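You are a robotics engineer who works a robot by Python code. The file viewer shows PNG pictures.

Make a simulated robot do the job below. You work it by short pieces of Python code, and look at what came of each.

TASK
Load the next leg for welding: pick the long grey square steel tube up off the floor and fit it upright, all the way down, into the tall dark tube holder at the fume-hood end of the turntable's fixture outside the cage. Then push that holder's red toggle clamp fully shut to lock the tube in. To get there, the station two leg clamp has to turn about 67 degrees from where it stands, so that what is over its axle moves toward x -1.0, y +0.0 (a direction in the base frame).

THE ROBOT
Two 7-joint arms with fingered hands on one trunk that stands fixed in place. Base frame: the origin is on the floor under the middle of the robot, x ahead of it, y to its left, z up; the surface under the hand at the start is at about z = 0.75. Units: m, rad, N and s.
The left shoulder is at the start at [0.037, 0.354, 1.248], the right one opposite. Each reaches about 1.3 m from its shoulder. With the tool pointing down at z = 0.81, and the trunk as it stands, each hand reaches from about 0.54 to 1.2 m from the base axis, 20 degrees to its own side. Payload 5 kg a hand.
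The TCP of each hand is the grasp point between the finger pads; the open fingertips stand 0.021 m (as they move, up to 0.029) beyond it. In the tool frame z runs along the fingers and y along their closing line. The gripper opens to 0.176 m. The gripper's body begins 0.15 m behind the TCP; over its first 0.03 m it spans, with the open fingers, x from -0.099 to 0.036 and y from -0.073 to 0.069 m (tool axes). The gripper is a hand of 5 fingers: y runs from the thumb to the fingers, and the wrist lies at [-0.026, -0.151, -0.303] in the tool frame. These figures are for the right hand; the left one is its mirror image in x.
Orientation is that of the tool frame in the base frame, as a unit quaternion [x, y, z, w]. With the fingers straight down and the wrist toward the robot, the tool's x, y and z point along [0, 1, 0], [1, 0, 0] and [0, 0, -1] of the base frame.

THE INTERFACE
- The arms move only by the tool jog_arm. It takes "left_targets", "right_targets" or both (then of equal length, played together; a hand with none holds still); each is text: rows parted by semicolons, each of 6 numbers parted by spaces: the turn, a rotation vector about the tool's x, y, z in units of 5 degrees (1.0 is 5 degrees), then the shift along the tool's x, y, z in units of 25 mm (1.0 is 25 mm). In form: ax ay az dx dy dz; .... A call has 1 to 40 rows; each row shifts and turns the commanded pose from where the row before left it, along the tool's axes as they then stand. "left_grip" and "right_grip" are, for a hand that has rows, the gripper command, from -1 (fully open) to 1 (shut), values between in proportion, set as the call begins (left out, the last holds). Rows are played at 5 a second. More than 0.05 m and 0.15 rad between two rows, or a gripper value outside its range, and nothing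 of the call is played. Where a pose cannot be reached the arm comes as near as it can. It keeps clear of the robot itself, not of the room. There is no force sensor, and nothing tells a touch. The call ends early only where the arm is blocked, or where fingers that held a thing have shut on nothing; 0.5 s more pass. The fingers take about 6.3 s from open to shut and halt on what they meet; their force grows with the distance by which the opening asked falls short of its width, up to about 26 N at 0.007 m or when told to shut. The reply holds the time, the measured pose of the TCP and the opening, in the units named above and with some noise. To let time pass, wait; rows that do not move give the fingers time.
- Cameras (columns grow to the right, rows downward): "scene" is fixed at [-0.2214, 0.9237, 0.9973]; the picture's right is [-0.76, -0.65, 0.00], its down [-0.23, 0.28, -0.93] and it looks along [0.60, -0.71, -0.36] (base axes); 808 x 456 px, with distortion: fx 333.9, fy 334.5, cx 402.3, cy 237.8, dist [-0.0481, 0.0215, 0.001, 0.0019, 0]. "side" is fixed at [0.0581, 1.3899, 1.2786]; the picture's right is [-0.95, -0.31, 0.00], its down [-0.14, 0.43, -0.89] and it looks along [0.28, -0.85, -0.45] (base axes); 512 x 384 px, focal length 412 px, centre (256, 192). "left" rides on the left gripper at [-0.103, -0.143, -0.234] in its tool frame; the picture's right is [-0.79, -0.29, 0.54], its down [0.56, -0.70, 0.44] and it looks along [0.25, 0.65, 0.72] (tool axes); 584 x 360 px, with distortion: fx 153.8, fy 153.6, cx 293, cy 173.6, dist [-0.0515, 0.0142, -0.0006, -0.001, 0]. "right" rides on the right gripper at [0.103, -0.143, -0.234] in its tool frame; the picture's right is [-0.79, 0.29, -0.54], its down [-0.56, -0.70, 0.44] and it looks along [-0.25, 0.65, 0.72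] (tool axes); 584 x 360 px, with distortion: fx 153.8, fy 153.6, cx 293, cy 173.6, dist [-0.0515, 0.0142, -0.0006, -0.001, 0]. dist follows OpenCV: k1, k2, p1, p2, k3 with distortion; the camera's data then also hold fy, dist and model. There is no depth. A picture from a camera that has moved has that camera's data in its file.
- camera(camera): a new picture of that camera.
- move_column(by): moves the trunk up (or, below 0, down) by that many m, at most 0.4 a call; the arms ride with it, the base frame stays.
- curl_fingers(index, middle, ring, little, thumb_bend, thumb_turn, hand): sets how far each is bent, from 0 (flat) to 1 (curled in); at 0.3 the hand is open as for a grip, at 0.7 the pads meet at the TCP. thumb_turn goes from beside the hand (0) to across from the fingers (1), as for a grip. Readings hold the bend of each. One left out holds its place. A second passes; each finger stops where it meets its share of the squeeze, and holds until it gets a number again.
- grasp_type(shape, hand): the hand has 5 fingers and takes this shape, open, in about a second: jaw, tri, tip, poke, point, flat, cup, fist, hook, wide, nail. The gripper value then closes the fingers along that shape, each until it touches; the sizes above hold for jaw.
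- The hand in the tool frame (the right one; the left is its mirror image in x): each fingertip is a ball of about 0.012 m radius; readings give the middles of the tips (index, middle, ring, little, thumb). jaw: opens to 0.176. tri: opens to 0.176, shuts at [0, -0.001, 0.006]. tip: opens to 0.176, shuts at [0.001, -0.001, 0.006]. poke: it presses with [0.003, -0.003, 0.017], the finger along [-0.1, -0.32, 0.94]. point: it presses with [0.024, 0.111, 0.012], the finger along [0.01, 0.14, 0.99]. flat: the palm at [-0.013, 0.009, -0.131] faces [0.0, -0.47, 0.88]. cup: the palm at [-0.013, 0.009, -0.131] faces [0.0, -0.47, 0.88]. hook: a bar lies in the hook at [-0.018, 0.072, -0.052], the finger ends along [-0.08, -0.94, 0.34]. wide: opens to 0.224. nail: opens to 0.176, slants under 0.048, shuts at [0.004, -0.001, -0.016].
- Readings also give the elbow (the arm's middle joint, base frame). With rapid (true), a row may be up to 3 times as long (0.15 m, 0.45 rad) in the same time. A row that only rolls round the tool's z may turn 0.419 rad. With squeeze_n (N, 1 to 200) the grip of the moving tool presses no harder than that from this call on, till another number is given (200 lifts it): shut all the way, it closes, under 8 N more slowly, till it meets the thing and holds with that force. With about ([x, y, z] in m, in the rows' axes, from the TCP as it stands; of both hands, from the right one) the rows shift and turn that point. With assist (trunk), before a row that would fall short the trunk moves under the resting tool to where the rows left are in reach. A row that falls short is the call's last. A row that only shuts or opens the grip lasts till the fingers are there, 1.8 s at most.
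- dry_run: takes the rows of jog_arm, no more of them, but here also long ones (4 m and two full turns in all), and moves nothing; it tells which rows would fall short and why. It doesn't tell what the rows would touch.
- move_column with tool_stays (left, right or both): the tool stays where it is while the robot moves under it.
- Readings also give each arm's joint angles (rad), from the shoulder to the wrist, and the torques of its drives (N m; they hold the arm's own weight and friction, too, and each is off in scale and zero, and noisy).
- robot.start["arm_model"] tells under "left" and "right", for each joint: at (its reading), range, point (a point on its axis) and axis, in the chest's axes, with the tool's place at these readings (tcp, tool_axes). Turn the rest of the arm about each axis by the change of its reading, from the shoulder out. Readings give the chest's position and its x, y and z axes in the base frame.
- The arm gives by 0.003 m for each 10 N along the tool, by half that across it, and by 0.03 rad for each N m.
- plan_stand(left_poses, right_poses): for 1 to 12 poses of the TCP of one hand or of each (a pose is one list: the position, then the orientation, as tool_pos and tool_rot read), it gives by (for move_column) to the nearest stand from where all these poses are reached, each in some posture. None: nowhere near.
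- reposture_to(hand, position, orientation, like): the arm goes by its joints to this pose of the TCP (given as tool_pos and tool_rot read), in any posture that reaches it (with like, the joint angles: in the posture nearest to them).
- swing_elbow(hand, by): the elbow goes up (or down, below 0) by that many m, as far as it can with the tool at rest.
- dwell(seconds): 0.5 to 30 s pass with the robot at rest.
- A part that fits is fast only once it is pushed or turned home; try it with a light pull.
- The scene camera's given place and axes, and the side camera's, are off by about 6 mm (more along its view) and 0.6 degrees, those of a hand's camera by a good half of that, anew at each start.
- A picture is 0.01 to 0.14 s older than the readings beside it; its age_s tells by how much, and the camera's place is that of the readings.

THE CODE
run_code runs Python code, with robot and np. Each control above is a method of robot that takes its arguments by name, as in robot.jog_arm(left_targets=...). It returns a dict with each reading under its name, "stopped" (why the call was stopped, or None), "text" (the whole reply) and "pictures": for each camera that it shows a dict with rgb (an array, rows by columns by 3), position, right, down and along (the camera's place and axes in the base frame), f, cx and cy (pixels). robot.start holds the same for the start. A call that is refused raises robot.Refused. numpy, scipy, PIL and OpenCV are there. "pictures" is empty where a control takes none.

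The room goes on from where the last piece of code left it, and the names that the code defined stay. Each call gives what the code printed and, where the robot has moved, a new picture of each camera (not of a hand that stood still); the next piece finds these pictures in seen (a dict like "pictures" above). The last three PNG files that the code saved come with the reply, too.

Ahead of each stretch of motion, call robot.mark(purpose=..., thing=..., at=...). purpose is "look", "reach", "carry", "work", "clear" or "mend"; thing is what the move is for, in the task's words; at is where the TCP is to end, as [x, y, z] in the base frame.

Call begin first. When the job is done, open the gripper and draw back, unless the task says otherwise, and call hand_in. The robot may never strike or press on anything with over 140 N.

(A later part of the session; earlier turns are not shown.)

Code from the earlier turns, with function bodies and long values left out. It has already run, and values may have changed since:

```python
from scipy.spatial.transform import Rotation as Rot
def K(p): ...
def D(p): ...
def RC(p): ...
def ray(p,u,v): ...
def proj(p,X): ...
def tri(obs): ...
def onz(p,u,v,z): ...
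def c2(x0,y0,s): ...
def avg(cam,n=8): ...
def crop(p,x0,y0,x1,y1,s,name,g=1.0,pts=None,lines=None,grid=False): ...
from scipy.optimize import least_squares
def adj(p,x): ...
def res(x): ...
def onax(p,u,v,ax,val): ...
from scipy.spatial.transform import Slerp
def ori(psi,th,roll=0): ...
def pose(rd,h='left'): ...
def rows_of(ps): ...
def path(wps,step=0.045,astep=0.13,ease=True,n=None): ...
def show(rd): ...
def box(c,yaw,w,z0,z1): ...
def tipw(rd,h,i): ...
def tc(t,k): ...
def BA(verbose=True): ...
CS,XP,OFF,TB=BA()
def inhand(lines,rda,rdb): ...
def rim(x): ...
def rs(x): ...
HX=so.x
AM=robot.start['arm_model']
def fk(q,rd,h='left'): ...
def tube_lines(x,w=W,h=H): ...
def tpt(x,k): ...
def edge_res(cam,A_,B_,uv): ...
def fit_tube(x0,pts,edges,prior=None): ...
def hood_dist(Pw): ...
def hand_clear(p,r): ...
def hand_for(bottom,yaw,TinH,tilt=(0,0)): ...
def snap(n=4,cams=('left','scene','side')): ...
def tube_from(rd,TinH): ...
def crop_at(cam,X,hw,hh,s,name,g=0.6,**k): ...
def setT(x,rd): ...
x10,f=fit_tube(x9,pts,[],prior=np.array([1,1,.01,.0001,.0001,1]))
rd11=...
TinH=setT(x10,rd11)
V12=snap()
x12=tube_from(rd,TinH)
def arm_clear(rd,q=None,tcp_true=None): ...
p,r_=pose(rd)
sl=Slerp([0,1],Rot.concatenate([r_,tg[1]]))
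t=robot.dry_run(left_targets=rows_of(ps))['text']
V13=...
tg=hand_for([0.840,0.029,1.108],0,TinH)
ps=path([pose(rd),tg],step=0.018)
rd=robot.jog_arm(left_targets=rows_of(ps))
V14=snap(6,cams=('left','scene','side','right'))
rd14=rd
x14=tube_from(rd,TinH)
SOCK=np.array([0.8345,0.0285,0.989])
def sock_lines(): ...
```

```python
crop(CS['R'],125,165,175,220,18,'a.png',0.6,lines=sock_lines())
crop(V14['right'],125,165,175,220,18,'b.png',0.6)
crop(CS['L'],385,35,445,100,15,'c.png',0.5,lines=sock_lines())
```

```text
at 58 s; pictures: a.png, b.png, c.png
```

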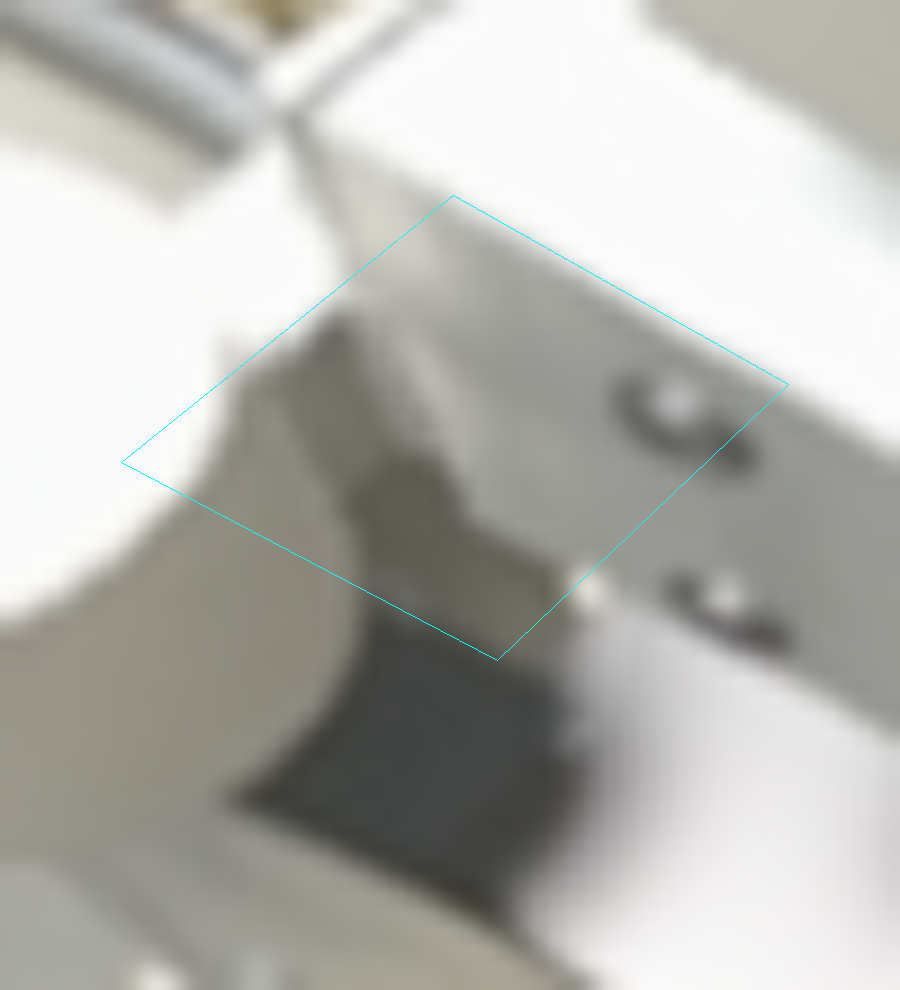

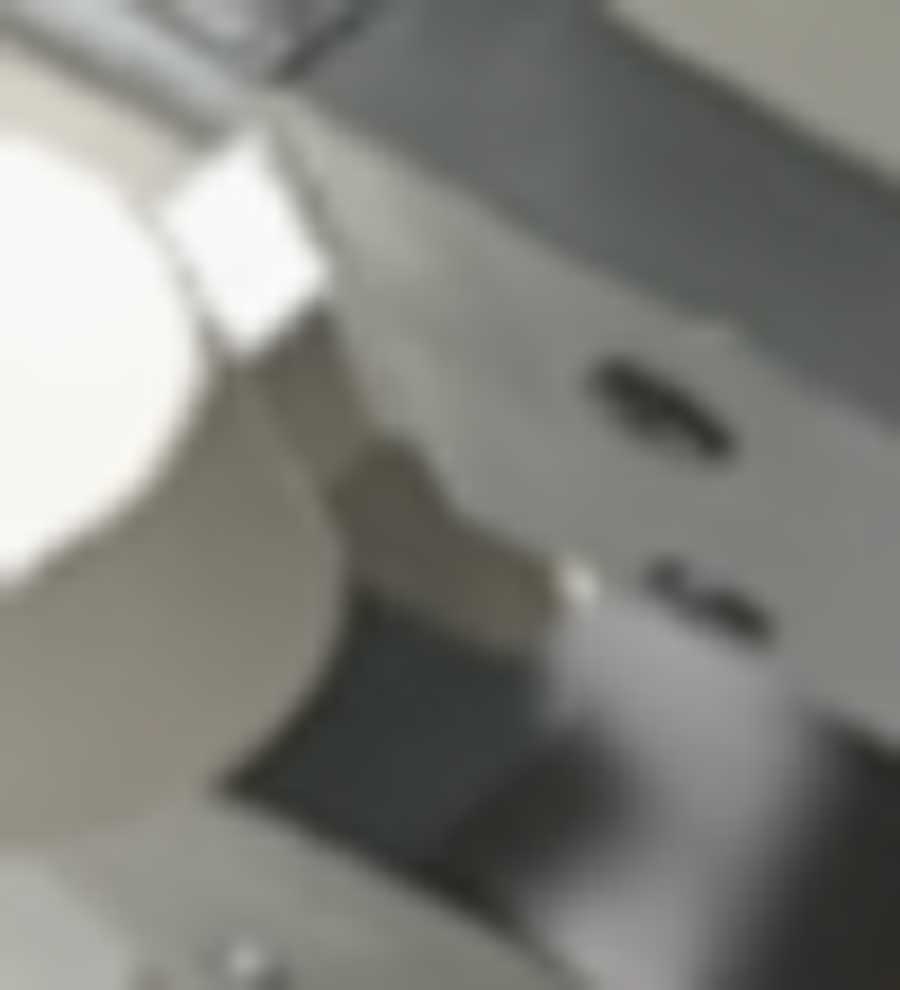

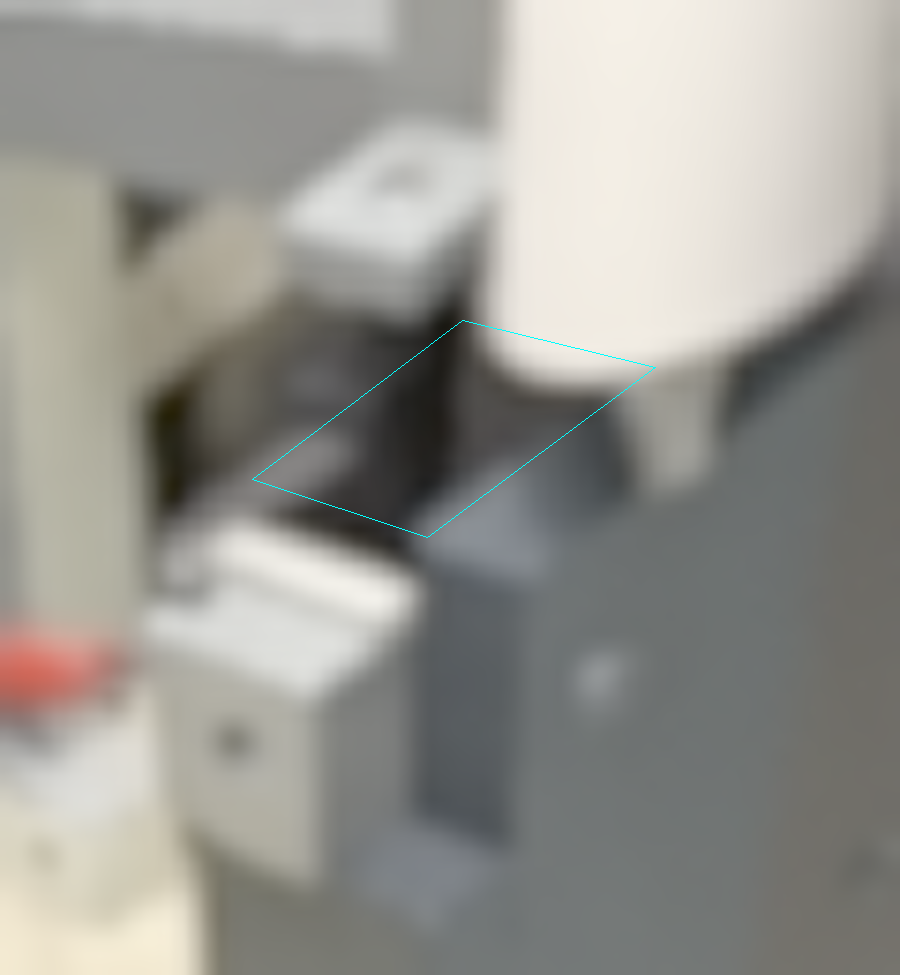

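```python
r18=c2(125,165,18); l15=c2(385,35,15); cR=CS['R']; cL=CS['L']; cr=V14['right']; cl=V14['left']
print('R0 front inner',[onz(cR,*r18(*q),0.99)[:2].tolist() for q in[(385,615),(450,650),(535,682)]],'outer',[onz(cR,*r18(*q),0.99)[:2].tolist() for q in[(230,812),(500,935)]])
print('R0 -y edge',[onz(cR,*r18(*q),0.99)[:2].tolist() for q in[(570,655),(605,605)]])
print('R0 pad',[onz(cR,*r18(*q),0.982)[:2].tolist() for q in[(270,370),(345,308)]],'blk outer',[onz(cR,*r18(*q),0.978)[:2].tolist() for q in[(175,218),(245,168)]],'pad bottom',[onz(cR,*r18(*q),0.94)[:2].tolist() for q in[(350,495),(410,448)]])
print('R14 front inner',[onz(cr,*r18(*q),0.99)[:2].tolist() for q in[(360,590),(440,635),(515,668)]],'-y',[onz(cr,*r18(*q),0.99)[:2].tolist() for q in[(550,640),(595,600)]])
print('R14 pad',[onz(cr,*r18(*q),0.982)[:2].tolist() for q in[(250,360),(325,292)]])
l14=c2(315,200,14)
print('L14 -y edge',[onz(cl,*l14(*q),0.99)[:2].tolist() for q in[(425,520),(452,570),(480,630)]])
print('L0 wall corner',onz(cL,*l15(412,527),0.99),'pad',[onz(cL,*l15(*q),0.982)[:2].tolist() for q in[(245,520),(422,585)]], 'smallblk',[onz(cL,*l15(*q),1.006)[:2].tolist() for q in[(282,225),(400,265),(495,178),(410,120)]])
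r4=c2(40,0,4)
fs=crop_at(V14['scene'],x14[:3]+[0,0,.02],35,55,9,'b.png',lines=None)
fd=crop_at(V14['side'],x14[:3]+[0,0,.0],35,50,10,'c.png',lines=None)
crop(cr,40,0,200,200,5,'a.png',0.5)
```

```text
R0 front inner [[0.8152, 0.0203], [0.8152, 0.0139], [0.8162, 0.0064]] outer [[0.7949, 0.0166], [0.7958, -0.0078]]
R0 -y edge [[0.8197, 0.0059], [0.8252, 0.007]]
R0 pad [[0.8312, 0.0474], [0.8397, 0.0475]] blk outer [[0.8404, 0.0661], [0.8478, 0.0659]] pad bottom [[0.8332, 0.0483], [0.8404, 0.0479]]
R14 front inner [[0.8165, 0.0233], [0.8163, 0.0153], [0.8168, 0.0084]] -y [[0.8204, 0.008], [0.8255, 0.0078]]
R14 pad [[0.8316, 0.0491], [0.8405, 0.0496]]
L14 -y edge [[0.8531, 0.0042], [0.8384, 0.0039], [0.8219, 0.0046]]
L0 wall corner [0.8194 0.0466 0.99  ] pad [[0.8535, 0.0474], [0.8159, 0.0477]] smallblk [[0.879, 0.0195], [0.8521, 0.0216], [0.8547, 0.004], [0.8799, -0.0032]]
b.png (310, 17, 9)
c.png (130, 0, 10)
at 58 s; pictures: b.png, c.png, a.png
```

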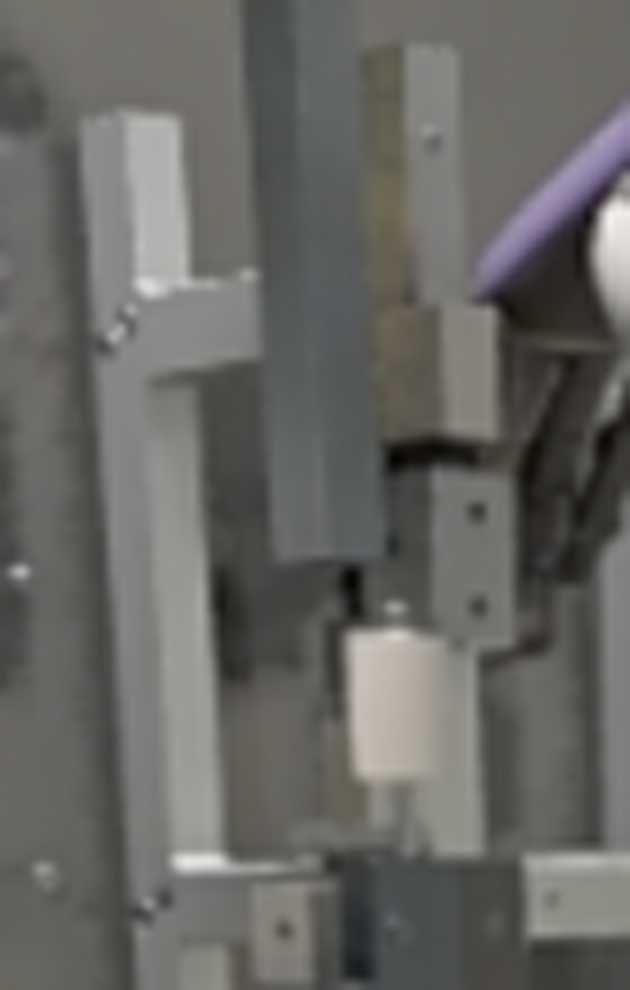

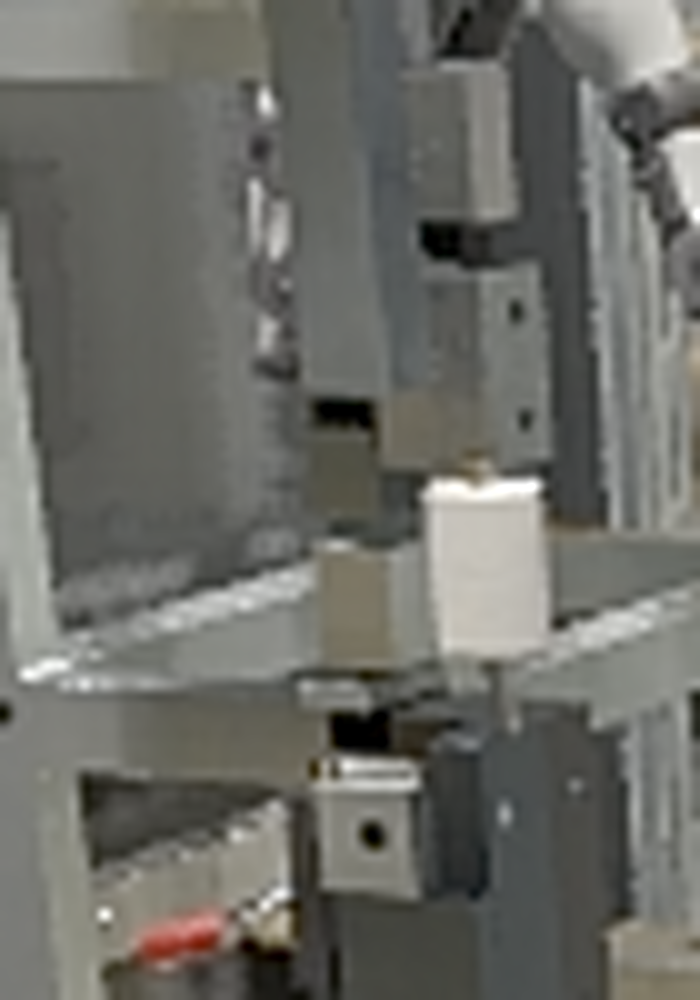

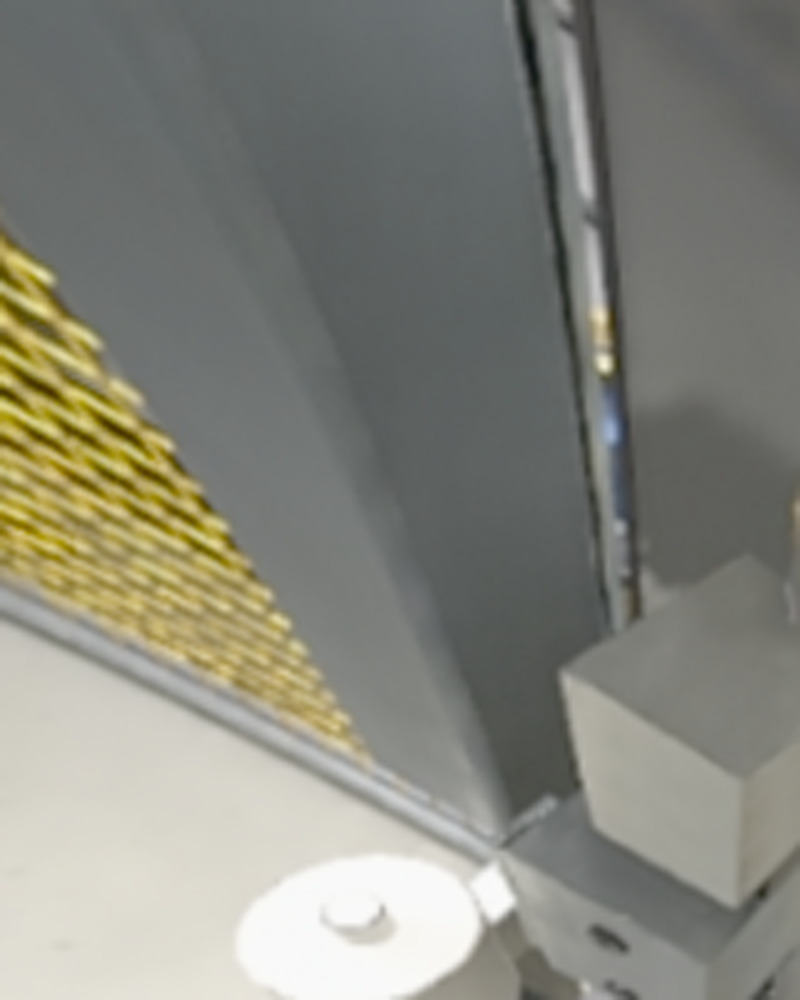

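```python
r5_=c2(40,0,5); cs_,cd=V14['scene'],V14['side']
pts=[(cr,(-1,1,0),r5_(375,762)),(cr,(-1,-1,0),r5_(505,836)),(cs_,(1,1,0),fs(275,559)),(cs_,(-1,-1,0),fs(388,558)),(cd,(-1,1,0),fd(390,398)),(cl,(-1,1,0),l14(243,622)),(cl,(-1,-1,0),l14(368,560))]
ed=[(cr,(-1,1),r5_(2,214)),(cr,(-1,1),r5_(180,450)),(cr,(-1,-1),r5_(290,300)),(cr,(-1,-1),r5_(385,510)),(cr,(1,-1),r5_(510,3)),(cr,(1,-1),r5_(560,330)),(cr,(1,-1),r5_(603,625)),
(cs_,(1,1),fs(243,10)),(cs_,(-1,1),fs(298,10)),(cs_,(-1,1),fs(328,550)),(cs_,(-1,-1),fs(362,60)),(cd,(1,1),fd(266,20)),(cd,(-1,1),fd(352,20)),(cd,(-1,-1),fd(395,20))]
xf,f=fit_tube(x14,pts,ed); print(xf[:3].round(4),np.degrees(xf[3:]).round(2),f.round(1))
def ik(rd,q0,p,r,elz=None):
    lo,hi=np.array(AM['left']['range']).T
    _,_,tcp0,T0=fk(rd['left_joint angles'],rd); pm,rm=pose(rd); dp=pm-tcp0; dR=rm*Rot.from_matrix(T0).inv()
    def rs(q):
        pts,axs,tcp,T=fk(q,rd); o=[(tcp+dp-p)*100,((dR*Rot.from_matrix(T))*r.inv()).as_rotvec()*30,(q-q0)*0.05]
        if elz is not None: o.append([(pts[3][2]-elz)*5])
        return np.concatenate(o)
    return least_squares(rs,np.clip(q0,lo+1e-3,hi-1e-3),bounds=(lo,hi)).x
q=np.array(rd['left_joint angles'])
for z in np.arange(1.38,1.08,-0.04):
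    pp=np.array([0.836,0.028,z]); q=ik(rd,q,pp,ori(-90,82)); print(round(z,2),q.round(2),arm_clear(rd,q,pp),hand_clear(pp,ori(-90,82)))
for elz in (1.05,1.1,1.2,1.3,1.4,1.5):
    q2=ik(rd,q,pp,ori(-90,82),elz); print(elz,q2.round(2),arm_clear(rd,q2,pp))
```

```text
[0.8385 0.0277 1.1082] [-0.24 -0.02  0.06] [-0.8 -0.9  3.6  1.1 -0.3  0.1 -1.4  0.2 -0.9 -1.2  1.4  0.5  1.3  1.
 -1.1  0.9 -0.9  1.4  0.9 -1.   0.7 -0.6  0.3  1.7  0.2 -0.   0.5 -0.9]
1.38 [ 2.04  0.27 -1.24  1.32  1.32 -1.66  1.07] (0.109, array([0.495, 0.453, 1.447])) [0.07  0.152 0.325]
1.34 [ 2.    0.3  -1.25  1.39  1.3  -1.64  1.11] (0.1, array([0.501, 0.467, 1.425])) [0.064 0.121 0.3  ]
1.3 [ 1.95  0.33 -1.27  1.46  1.28 -1.61  1.15] (0.092, array([0.506, 0.48 , 1.403])) [0.055 0.094 0.278]
1.26 [ 1.91  0.35 -1.29  1.52  1.25 -1.59  1.19] (0.073, array([0.51 , 0.49 , 1.382])) [0.056 0.074 0.259]
1.22 [ 1.87  0.37 -1.31  1.57  1.22 -1.56  1.22] (0.048, array([0.513, 0.5  , 1.36 ])) [0.048 0.062 0.246]
1.18 [ 1.83  0.38 -1.33  1.62  1.18 -1.53  1.25] (0.026, array([0.516, 0.507, 1.339])) [0.038 0.061 0.236]
1.14 [ 1.78  0.4  -1.36  1.66  1.14 -1.5   1.28] (0.009, array([0.517, 0.514, 1.318])) [0.051 0.062 0.232]
1.1 [ 1.74  0.41 -1.39  1.69  1.1  -1.47  1.31] (0.002, array([0.518, 0.52 , 1.297])) [0.082 0.067 0.234]
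1.05 [ 1.17  0.02 -0.56  1.69  0.37 -1.98  0.76] (0.057, array([0.509, 0.342, 1.044]))
1.1 [ 1.28  0.16 -0.75  1.69  0.6  -1.89  0.95] (0.037, array([0.524, 0.409, 1.093]))
1.2 [ 1.5   0.33 -1.06  1.69  0.89 -1.69  1.17] (0.009, array([0.53 , 0.484, 1.193]))
1.3 [ 1.73  0.41 -1.37  1.69  1.09 -1.48  1.3 ] (0.002, array([0.519, 0.519, 1.293]))
1.4 [ 1.97  0.42 -1.68  1.69  1.27 -1.26  1.4 ] (0.013, array([0.496, 0.523, 1.392]))
1.5 [ 2.22  0.35 -2.01  1.69  1.45 -1.01  1.45] (0.038, array([0.459, 0.495, 1.492]))
at 58 s; pictures: none, as the robot has not moved
```

```python
xm=0.7*xf+0.3*x14; TinH=setT(xm,rd14)
SOCK=np.array([0.8347,0.0278,0.99])
def sock_lines(): return [box(SOCK,0,0.039,SOCK[2],SOCK[2])[0]]
tg=hand_for([SOCK[0],SOCK[1],1.016],0,TinH)
rd=robot.jog_arm(left_targets=rows_of(path([pose(rd),tg],step=0.014))); show(rd); print(arm_clear(rd),hand_clear(*pose(rd)))
V15=snap(4,cams=('left','scene','side','right')); rd15=rd; x15=tube_from(rd,TinH); print(x15[:3],np.degrees(x15[3:]))
crop(V15['left'],305,195,375,265,14,'a.png',0.7,lines=tube_lines(x15)+sock_lines())
crop(V15['right'],40,0,240,250,4,'b.png',0.6,lines=tube_lines(x15)+sock_lines())
fd=crop_at(V15['side'],x15[:3]+[0,0,.0],35,45,11,'c.png',lines=tube_lines(x15)+sock_lines())
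```

```text
t 60.7 stopped None pos [0.8374 0.029  1.3108] psi -89.79 th 82.36 yz -0.50 w 0.0288
   left_fingertips [[-0.0025, 0.0256, 0.0071], [0.0144, -0.004, -0.1022], [0.0438, -0.0081, -0.1151], [0.065, -0.0087, -0.1223], [-0.0015, -0.0305, 0.0051]]
   left_bend [0.64, 1.0, 1.0, 1.0, 0.63, 1.0]
   left_joint angles [1.972, 0.312, -1.274, 1.429, 1.288, -1.621, 1.138]
   left_joint torques [50.73, 2.64, 24.85, -5.63, -5.57, 5.48, -0.3]
   left_elbow [0.4907, 0.4725, 1.4181]
   right_tool_pos [0.8954, -0.194, 1.0966]
   chest position [0.0357, 0.0, 1.2493]
(0.094, array([0.504, 0.474, 1.411])) [0.056 0.101 0.284]
[0.83374811 0.0295188  1.01543354] [0.1088041  0.2554881  0.02729557]
c.png (134, 20, 11)
at 61 s; pictures: scene, left, side, a.png, b.png, c.png
```

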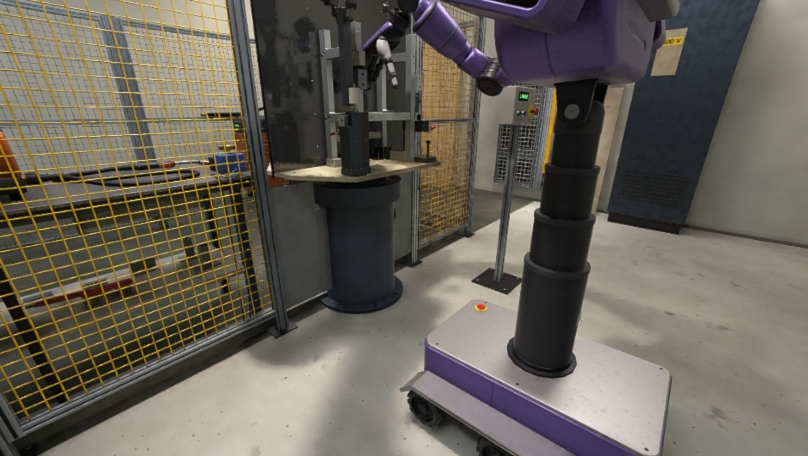

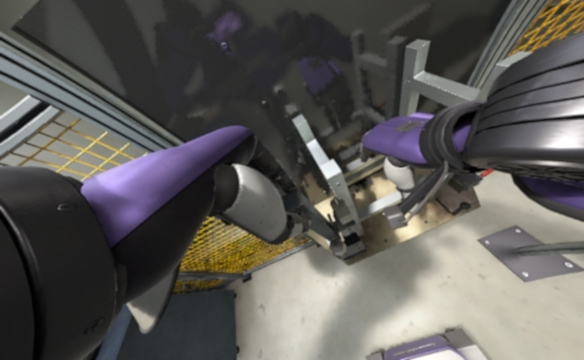

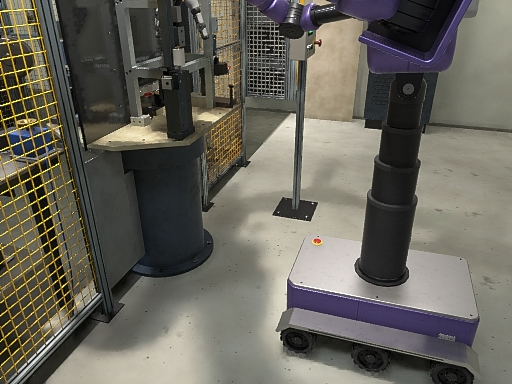

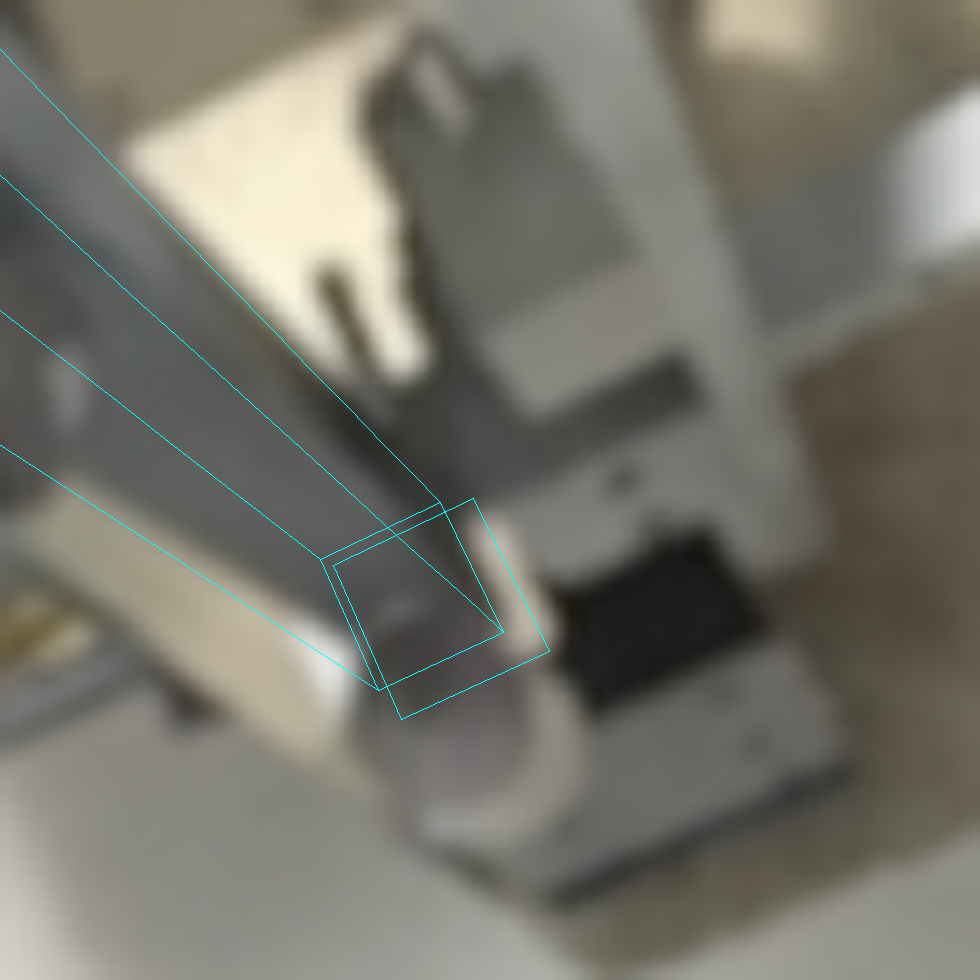

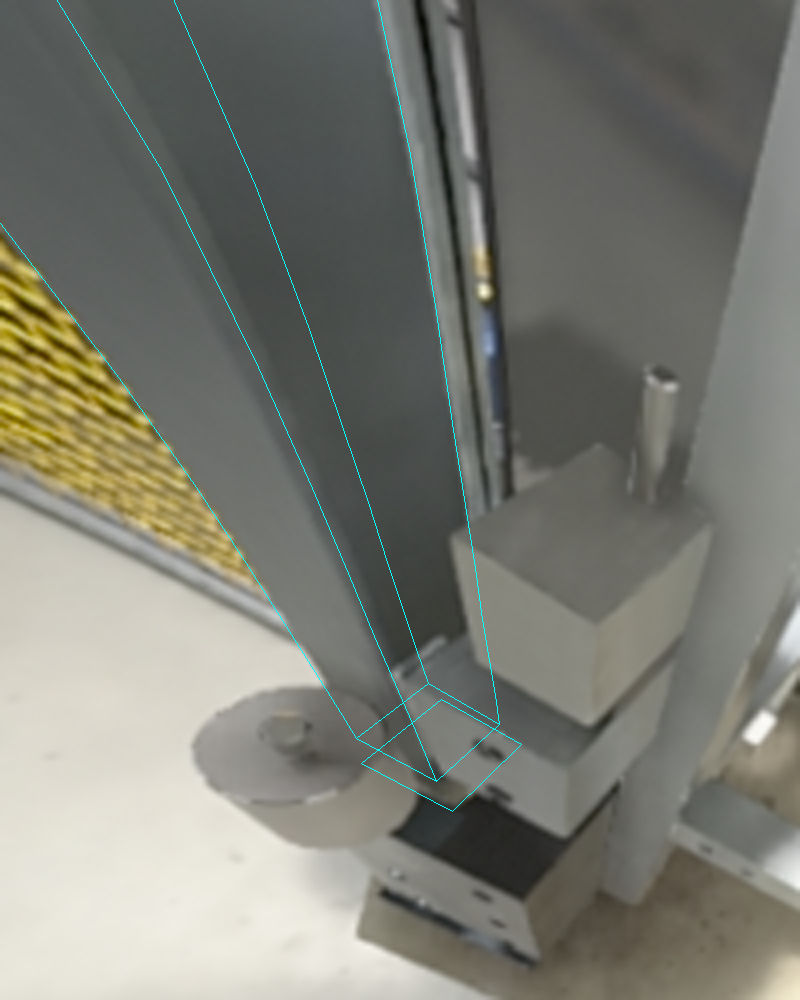

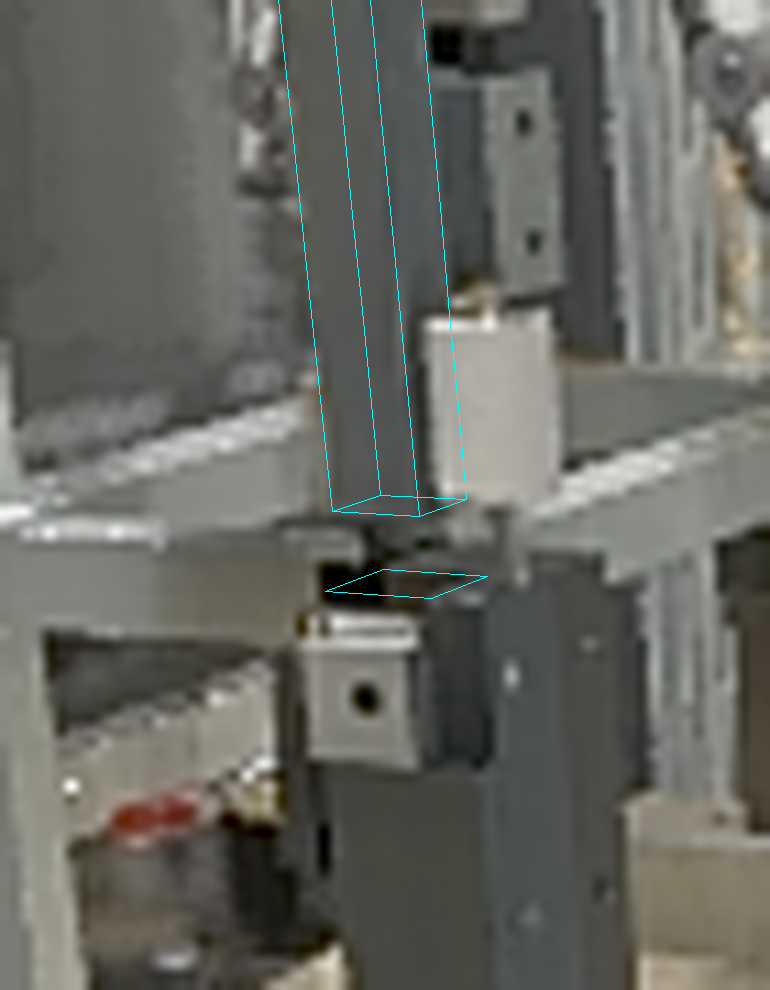

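```python
p,r_=pose(rd); dxy=np.r_[SOCK[:2]-x15[:2],0]
ps=path([(p,r_),(p+dxy+[0,0,-0.01],r_),(p+dxy+[0,0,-0.048],r_)],step=0.007)
rd=robot.jog_arm(left_targets=rows_of(ps)); show(rd); print(arm_clear(rd),hand_clear(*pose(rd)))
V16=snap(4,cams=('left','scene','side','right')); rd16=rd; x16=tube_from(rd,TinH); print(x16[:3],np.degrees(x16[3:]))
crop(V16['left'],265,170,375,270,9,'a.png',0.6,lines=tube_lines(x16)+sock_lines())
fs=crop_at(V16['scene'],x16[:3]+[0,0,.17],45,65,7,'b.png',lines=tube_lines(x16))
fd=crop_at(V16['side'],x16[:3]+[0,0,.05],35,45,11,'c.png')
```

```text
t 63.1 stopped None pos [0.8381 0.0254 1.2621] psi -89.79 th 82.36 yz -0.50 w 0.0288
   left_fingertips [[-0.0025, 0.0256, 0.0071], [0.0144, -0.004, -0.1022], [0.0438, -0.0081, -0.1151], [0.065, -0.0087, -0.1223], [-0.0015, -0.0305, 0.0051]]
   left_bend [0.64, 1.0, 1.0, 1.0, 0.63, 1.0]
   left_joint angles [1.925, 0.335, -1.302, 1.499, 1.257, -1.588, 1.183]
   left_joint torques [51.24, 2.03, 25.35, -5.05, -5.81, 5.16, -0.4]
   left_elbow [0.4981, 0.4838, 1.3974]
   right_tool_pos [0.8956, -0.194, 1.0962]
   chest position [0.0359, 0.0, 1.2495]
(0.075, array([0.51 , 0.484, 1.387])) [0.06  0.079 0.263]
[0.83444811 0.0259188  0.96673354] [0.1088041  0.2554881  0.02729557]
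b.png (301, 5, 7)
c.png (135, 19, 11)
at 63 s; pictures: scene, left, side, a.png, b.png, c.png
```

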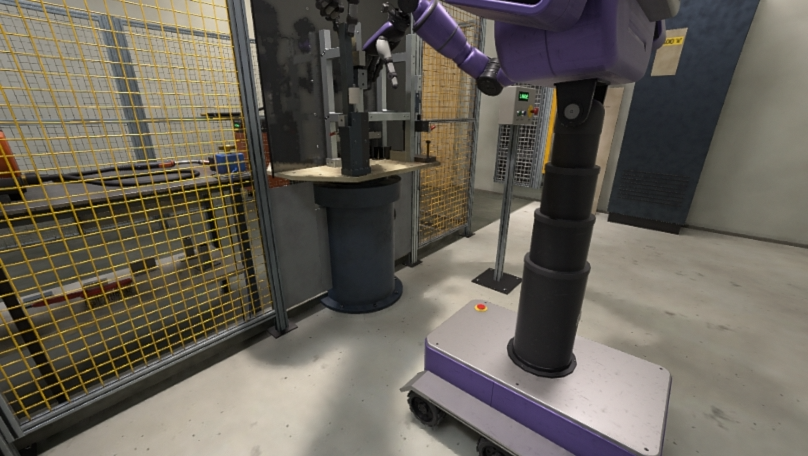

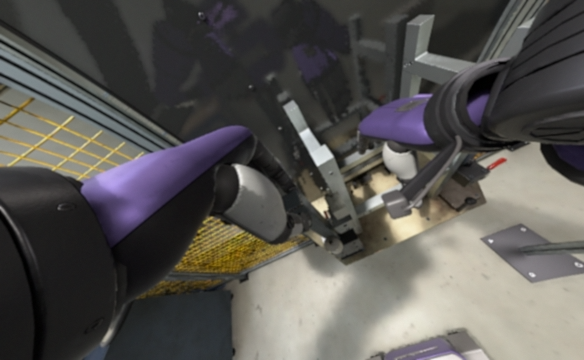

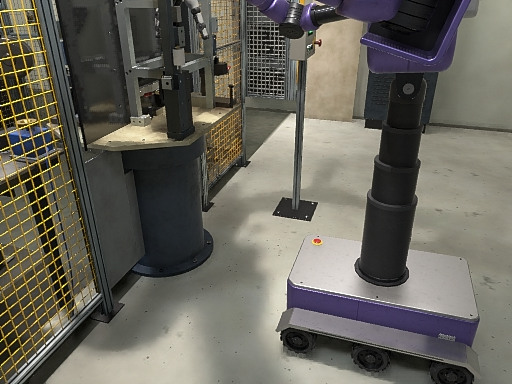

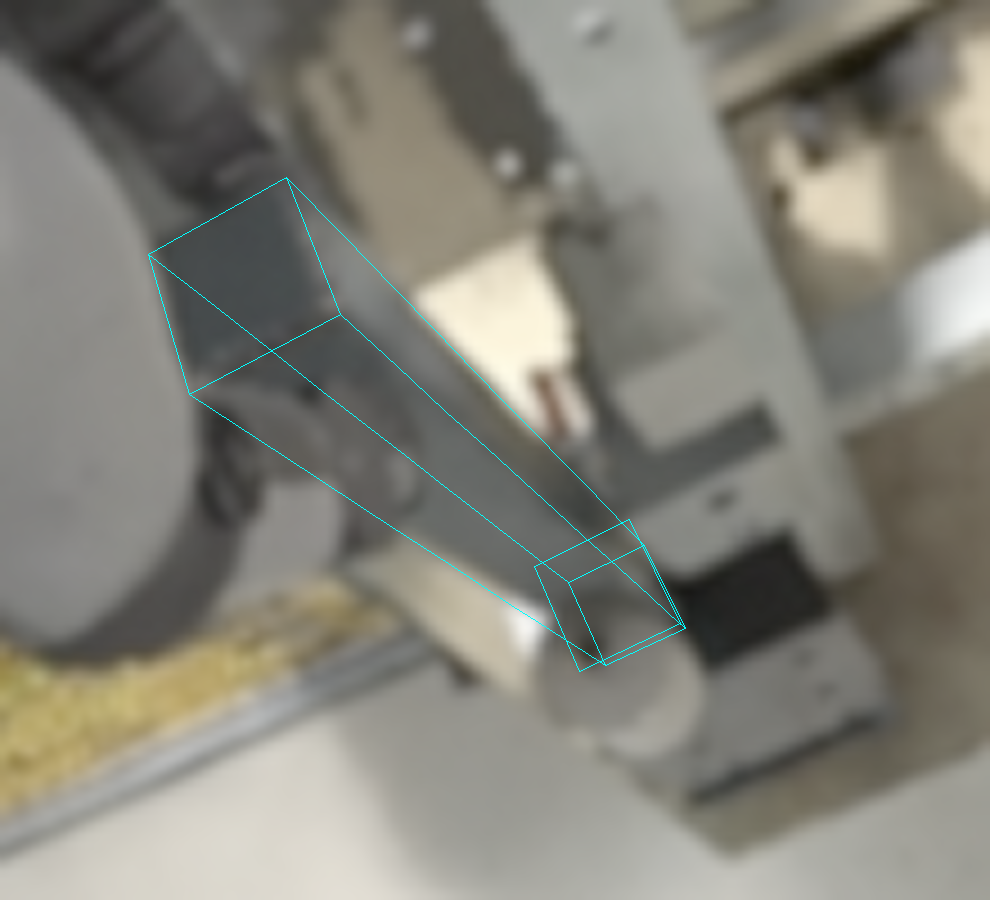

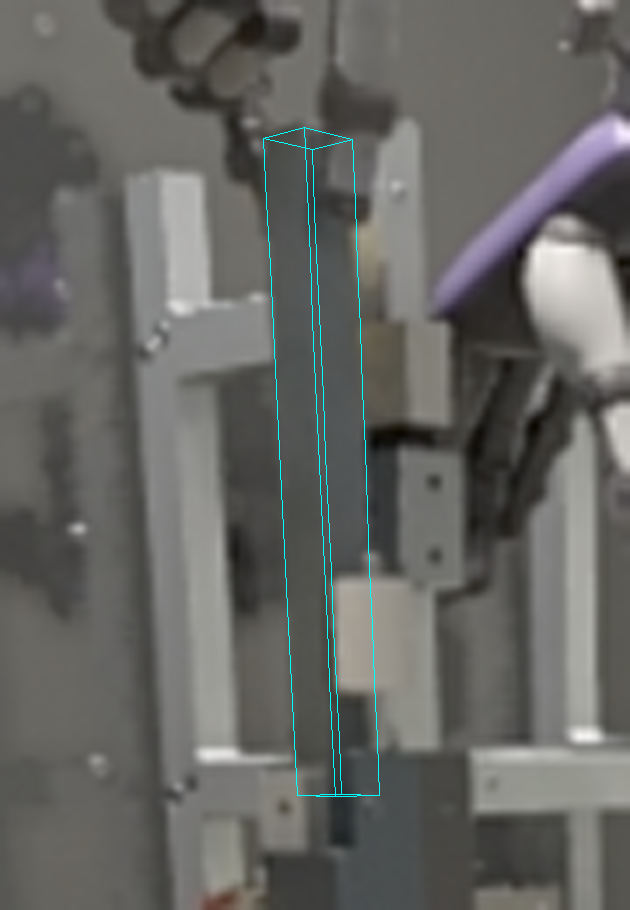

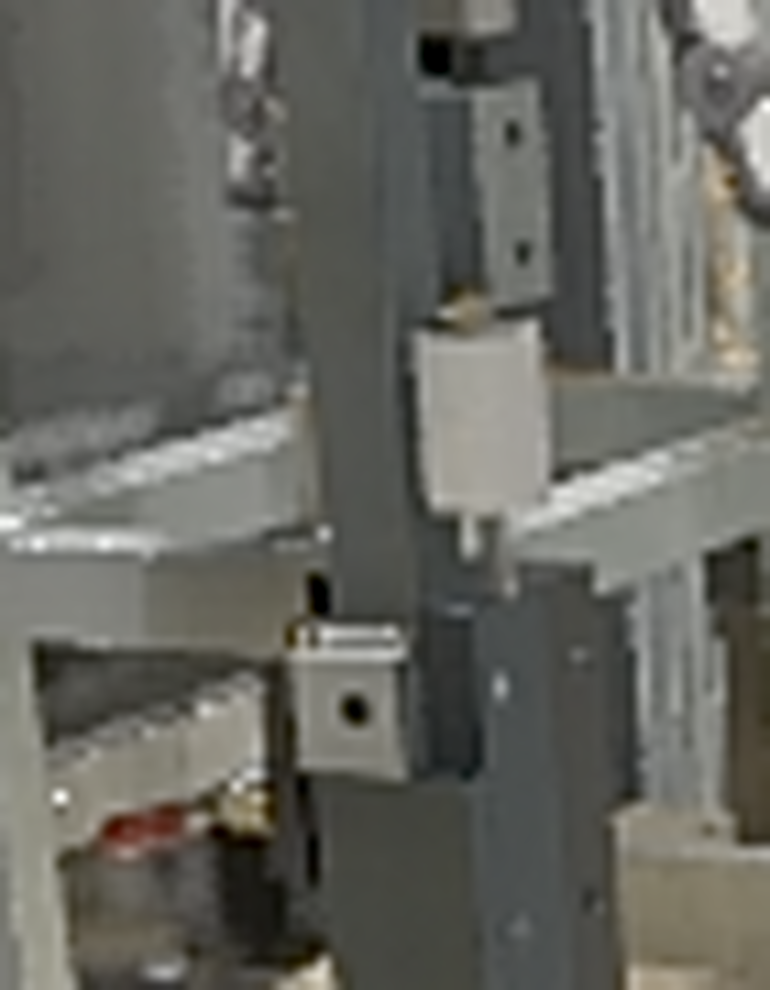

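```python
q=np.array(rd['left_joint angles']); p,r_=pose(rd)
for elz in (1.45,1.5,1.55,1.6): 
    q2=ik(rd,q,p,r_,elz); print(elz,q2.round(2),arm_clear(rd,q2,p))
rd=robot.swing_elbow(hand='left',by=0.2); show(rd); print(arm_clear(rd))
q=np.array(rd['left_joint angles'])
for z in (1.22,1.18,1.14,1.10):
    pp=np.array([0.837,0.028,z]); q=ik(rd,q,pp,ori(-90,82)); print(round(z,2),q.round(2),arm_clear(rd,q,pp))
def look_tube():
    global V,xx
    V=snap(4,cams=('left','scene','side','right')); xx=tube_from(rd,TinH); print(xx[:3],np.degrees(xx[3:]),arm_clear(rd),hand_clear(*pose(rd)))
    crop(V['left'],265,170,375,280,8,'a.png',0.6,lines=tube_lines(xx)[1:2]+sock_lines())
    crop(V['right'],0,0,240,250,4,'b.png',0.6,lines=tube_lines(xx)[1:2])
    crop(V['side'],135,0,205,100,10,'c.png',0.6,lines=tube_lines(xx)[1:2])
tg=hand_for([SOCK[0],SOCK[1],0.925],0,TinH)
rd=robot.jog_arm(left_targets=rows_of(path([pose(rd),tg],step=0.009))); show(rd); look_tube()
```

```text
1.45 [ 2.06  0.36 -1.5   1.5   1.4  -1.45  1.22] (0.097, array([0.486, 0.494, 1.442]))
1.5 [ 2.2   0.35 -1.69  1.5   1.53 -1.32  1.23] (0.109, array([0.46 , 0.492, 1.491]))
1.55 [ 2.33  0.33 -1.89  1.5   1.67 -1.18  1.23] (0.124, array([0.429, 0.48 , 1.541]))
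1.6 [ 2.47  0.27 -2.1   1.5   1.85 -1.02  1.19] (0.141, array([0.392, 0.454, 1.591]))
t 65.5 stopped None pos [0.8381 0.0256 1.2622] psi -89.78 th 82.21 yz -0.34 w 0.0276
   left_fingertips [[-0.0003, 0.0251, 0.007], [0.0144, -0.004, -0.1022], [0.0438, -0.0081, -0.1151], [0.065, -0.0087, -0.1223], [-0.0002, -0.0285, 0.0045]]
   left_bend [0.63, 1.0, 1.0, 1.0, 0.63, 1.0]
   left_joint angles [2.466, 0.271, -2.089, 1.499, 1.84, -1.025, 1.197]
   left_joint torques [46.4, 11.81, 19.54, -28.59, -4.98, 5.34, -0.34]
   left_elbow [0.3827, 0.4552, 1.5971]
   right_tool_pos [0.8956, -0.1937, 1.0962]
   chest position [0.0359, 0.0002, 1.2492]
(0.14, array([0.393, 0.456, 1.588]))
1.22 [ 2.45  0.28 -2.12  1.57  1.78 -0.96  1.27] (0.124, array([0.399, 0.463, 1.58 ]))
1.18 [ 2.43  0.28 -2.15  1.61  1.73 -0.92  1.33] (0.098, array([0.407, 0.462, 1.572]))
1.14 [ 2.4   0.27 -2.19  1.65  1.66 -0.87  1.39] (0.075, array([0.417, 0.46 , 1.562]))
1.1 [ 2.37  0.27 -2.22  1.68  1.6  -0.83  1.46] (0.057, array([0.427, 0.456, 1.551]))
t 67.4 stopped None pos [0.8367 0.0291 1.223 ] psi -89.77 th 82.38 yz -0.18 w 0.0276
   left_fingertips [[-0.0003, 0.0251, 0.007], [0.0144, -0.004, -0.1022], [0.0438, -0.0081, -0.1151], [0.065, -0.0087, -0.1223], [-0.0002, -0.0285, 0.0045]]
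   left_bend [0.63, 1.0, 1.0, 1.0, 0.63, 1.0]
   left_joint angles [2.449, 0.276, -2.126, 1.557, 1.791, -0.97, 1.255]
   left_joint torques [46.2, 11.99, 19.64, -28.76, -4.72, 4.6, -0.43]
   left_elbow [0.3882, 0.4617, 1.5902]
   right_tool_pos [0.8954, -0.1939, 1.0965]
   chest position [0.0357, 0.0, 1.2494]
[0.8347152  0.02962128 0.92761764] [ 0.10936613 -0.06790392  0.04914951] (0.127, array([0.398, 0.459, 1.583])) [0.049 0.063 0.247]
at 67 s; pictures: scene, left, side, a.png, b.png, c.png
```

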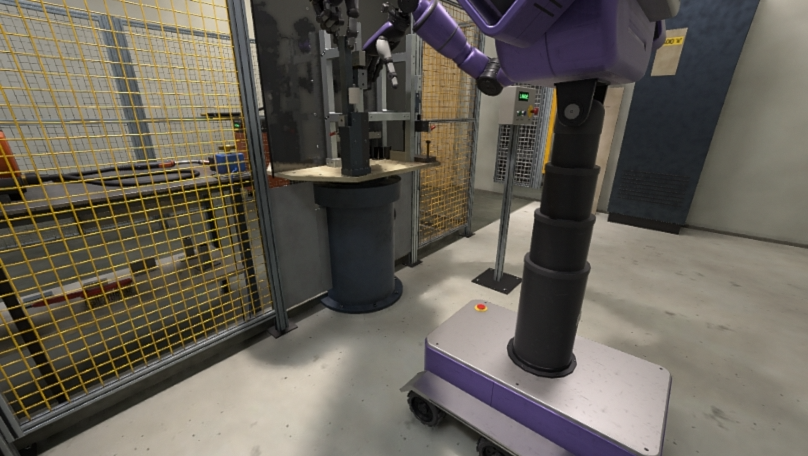

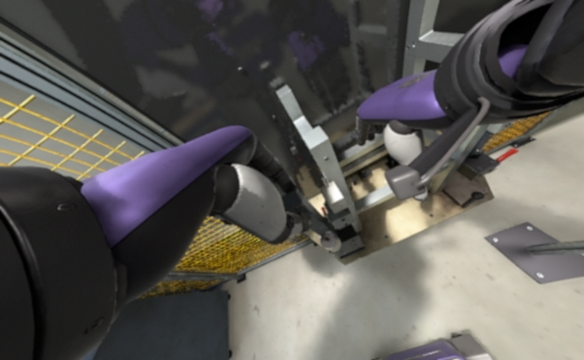

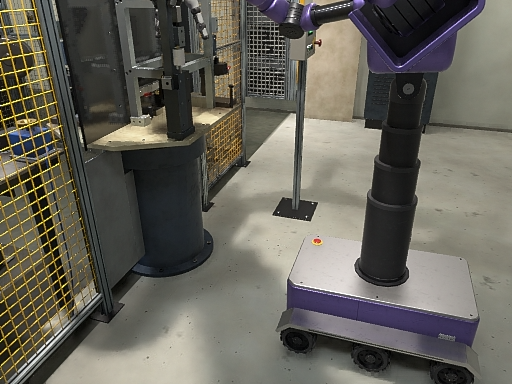

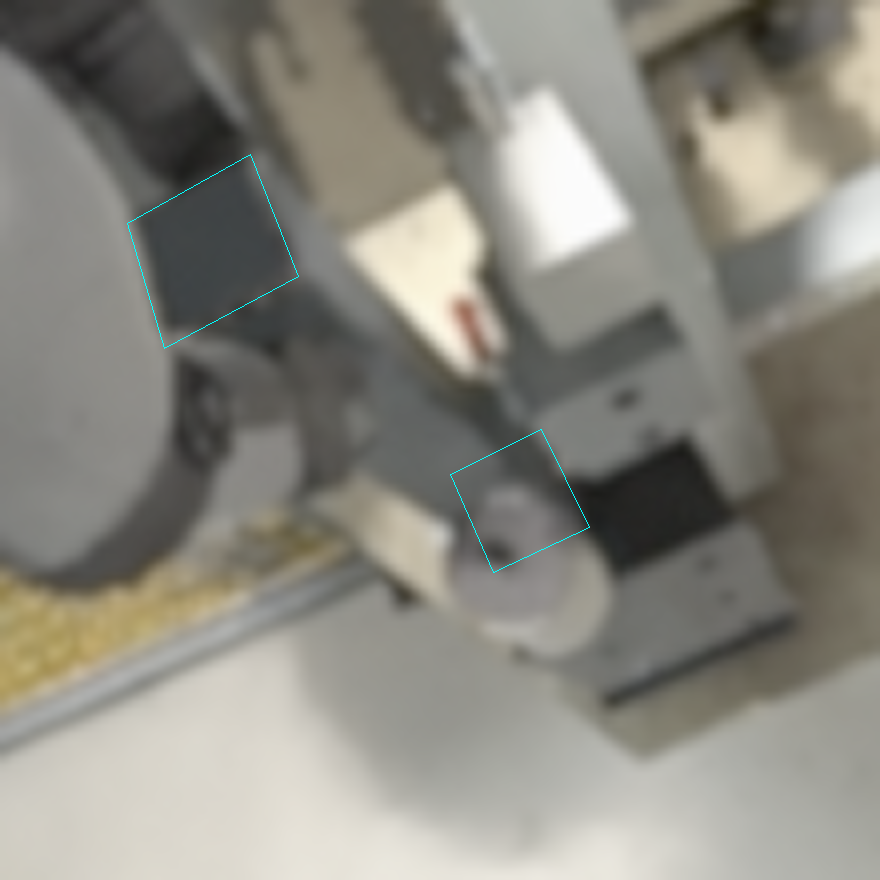

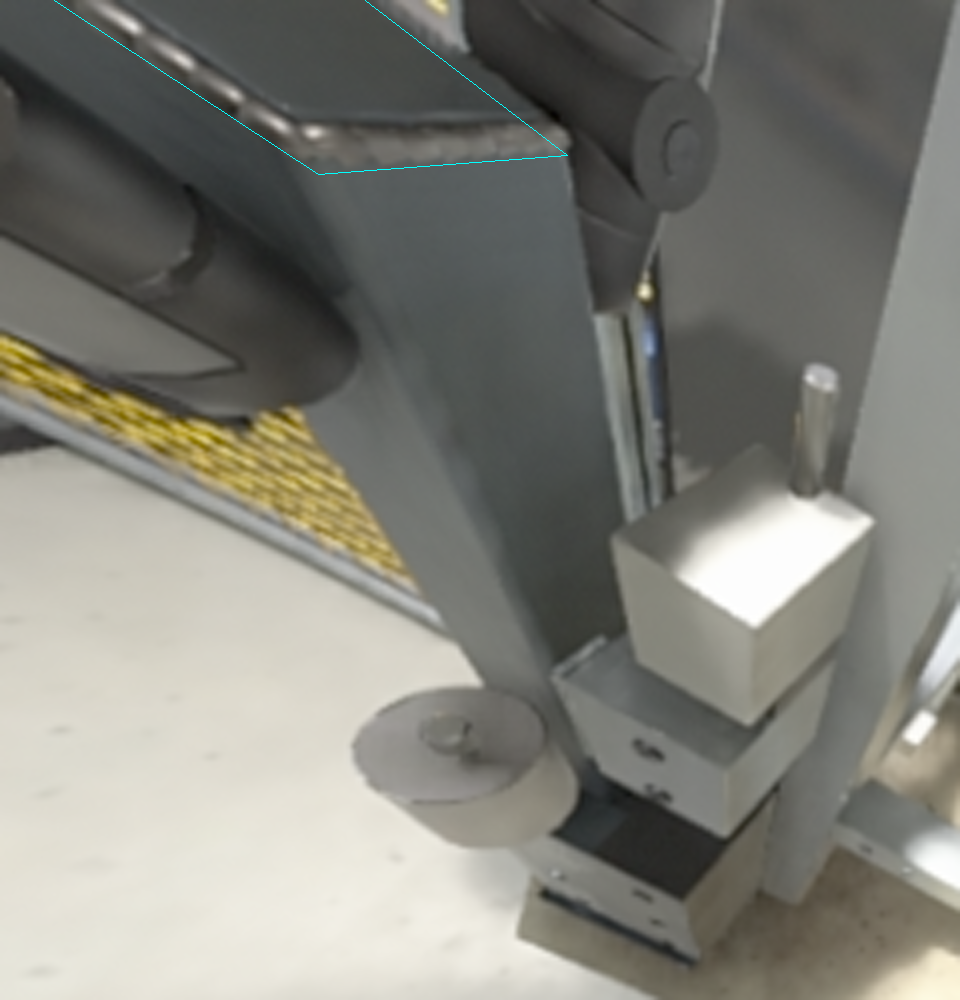

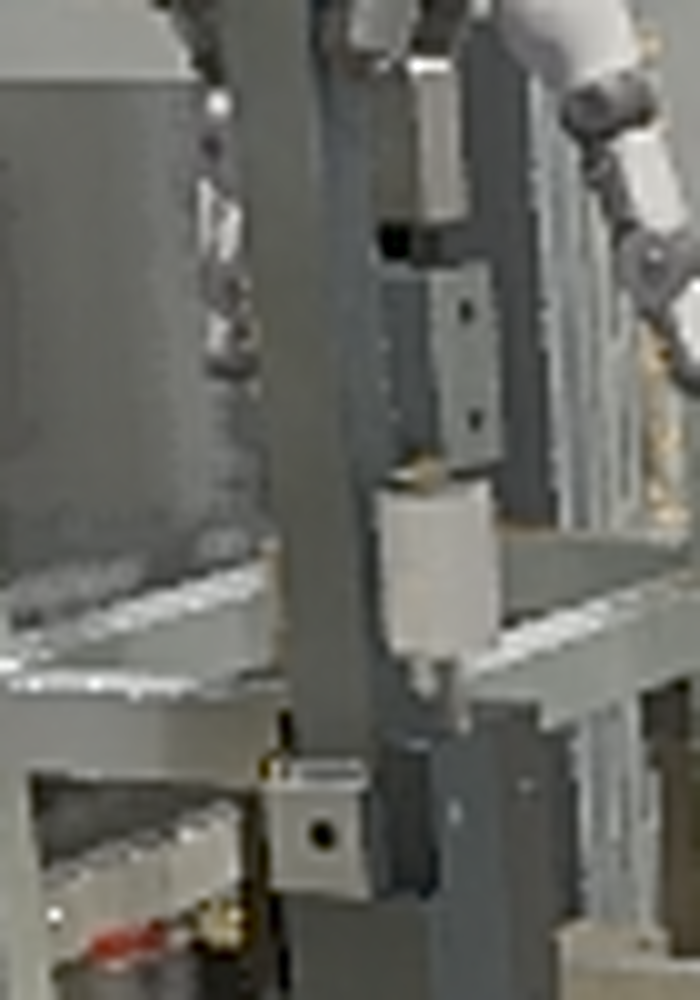

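```python
p,r_=pose(rd)
ps=path([(p,r_),(p+[0,-0.0005,-0.06],r_)],step=0.011)
print(robot.dry_run(left_targets=rows_of(ps+[(p+[0,0,-0.125],r_)]))['text'])
rd=robot.jog_arm(left_targets=rows_of(ps)); show(rd); look_tube()
```

```text
every row is in reach
left fingertips at the last pose, as now bent (base frame): [[0.863, 0.027, 1.09], [0.834, 0.058, 1.196], [0.83, 0.088, 1.205], [0.829, 0.11, 1.21], [0.809, 0.028, 1.092]]
t 69.8 stopped None pos [0.8377 0.029  1.1624] psi -89.70 th 82.38 yz -0.34 w 0.0276
   left_fingertips [[-0.0003, 0.0251, 0.007], [0.0144, -0.004, -0.1022], [0.0438, -0.0081, -0.1151], [0.065, -0.0087, -0.1223], [-0.0002, -0.0285, 0.0045]]
   left_bend [0.63, 1.0, 1.0, 1.0, 0.63, 1.0]
   left_joint angles [2.416, 0.265, -2.182, 1.616, 1.717, -0.892, 1.344]
   left_joint torques [46.39, 11.65, 19.31, -27.2, -4.92, 4.06, -0.29]
   left_elbow [0.4005, 0.4589, 1.5784]
   right_tool_pos [0.8955, -0.1938, 1.0963]
   chest position [0.0357, 0.0001, 1.2499]
[0.83485432 0.0295449  0.86702472] [0.11463254 0.09902115 0.11884641] (0.089, array([0.41 , 0.455, 1.571])) [0.039 0.061 0.234]
at 70 s; pictures: scene, left, side, a.png, b.png, c.png
```

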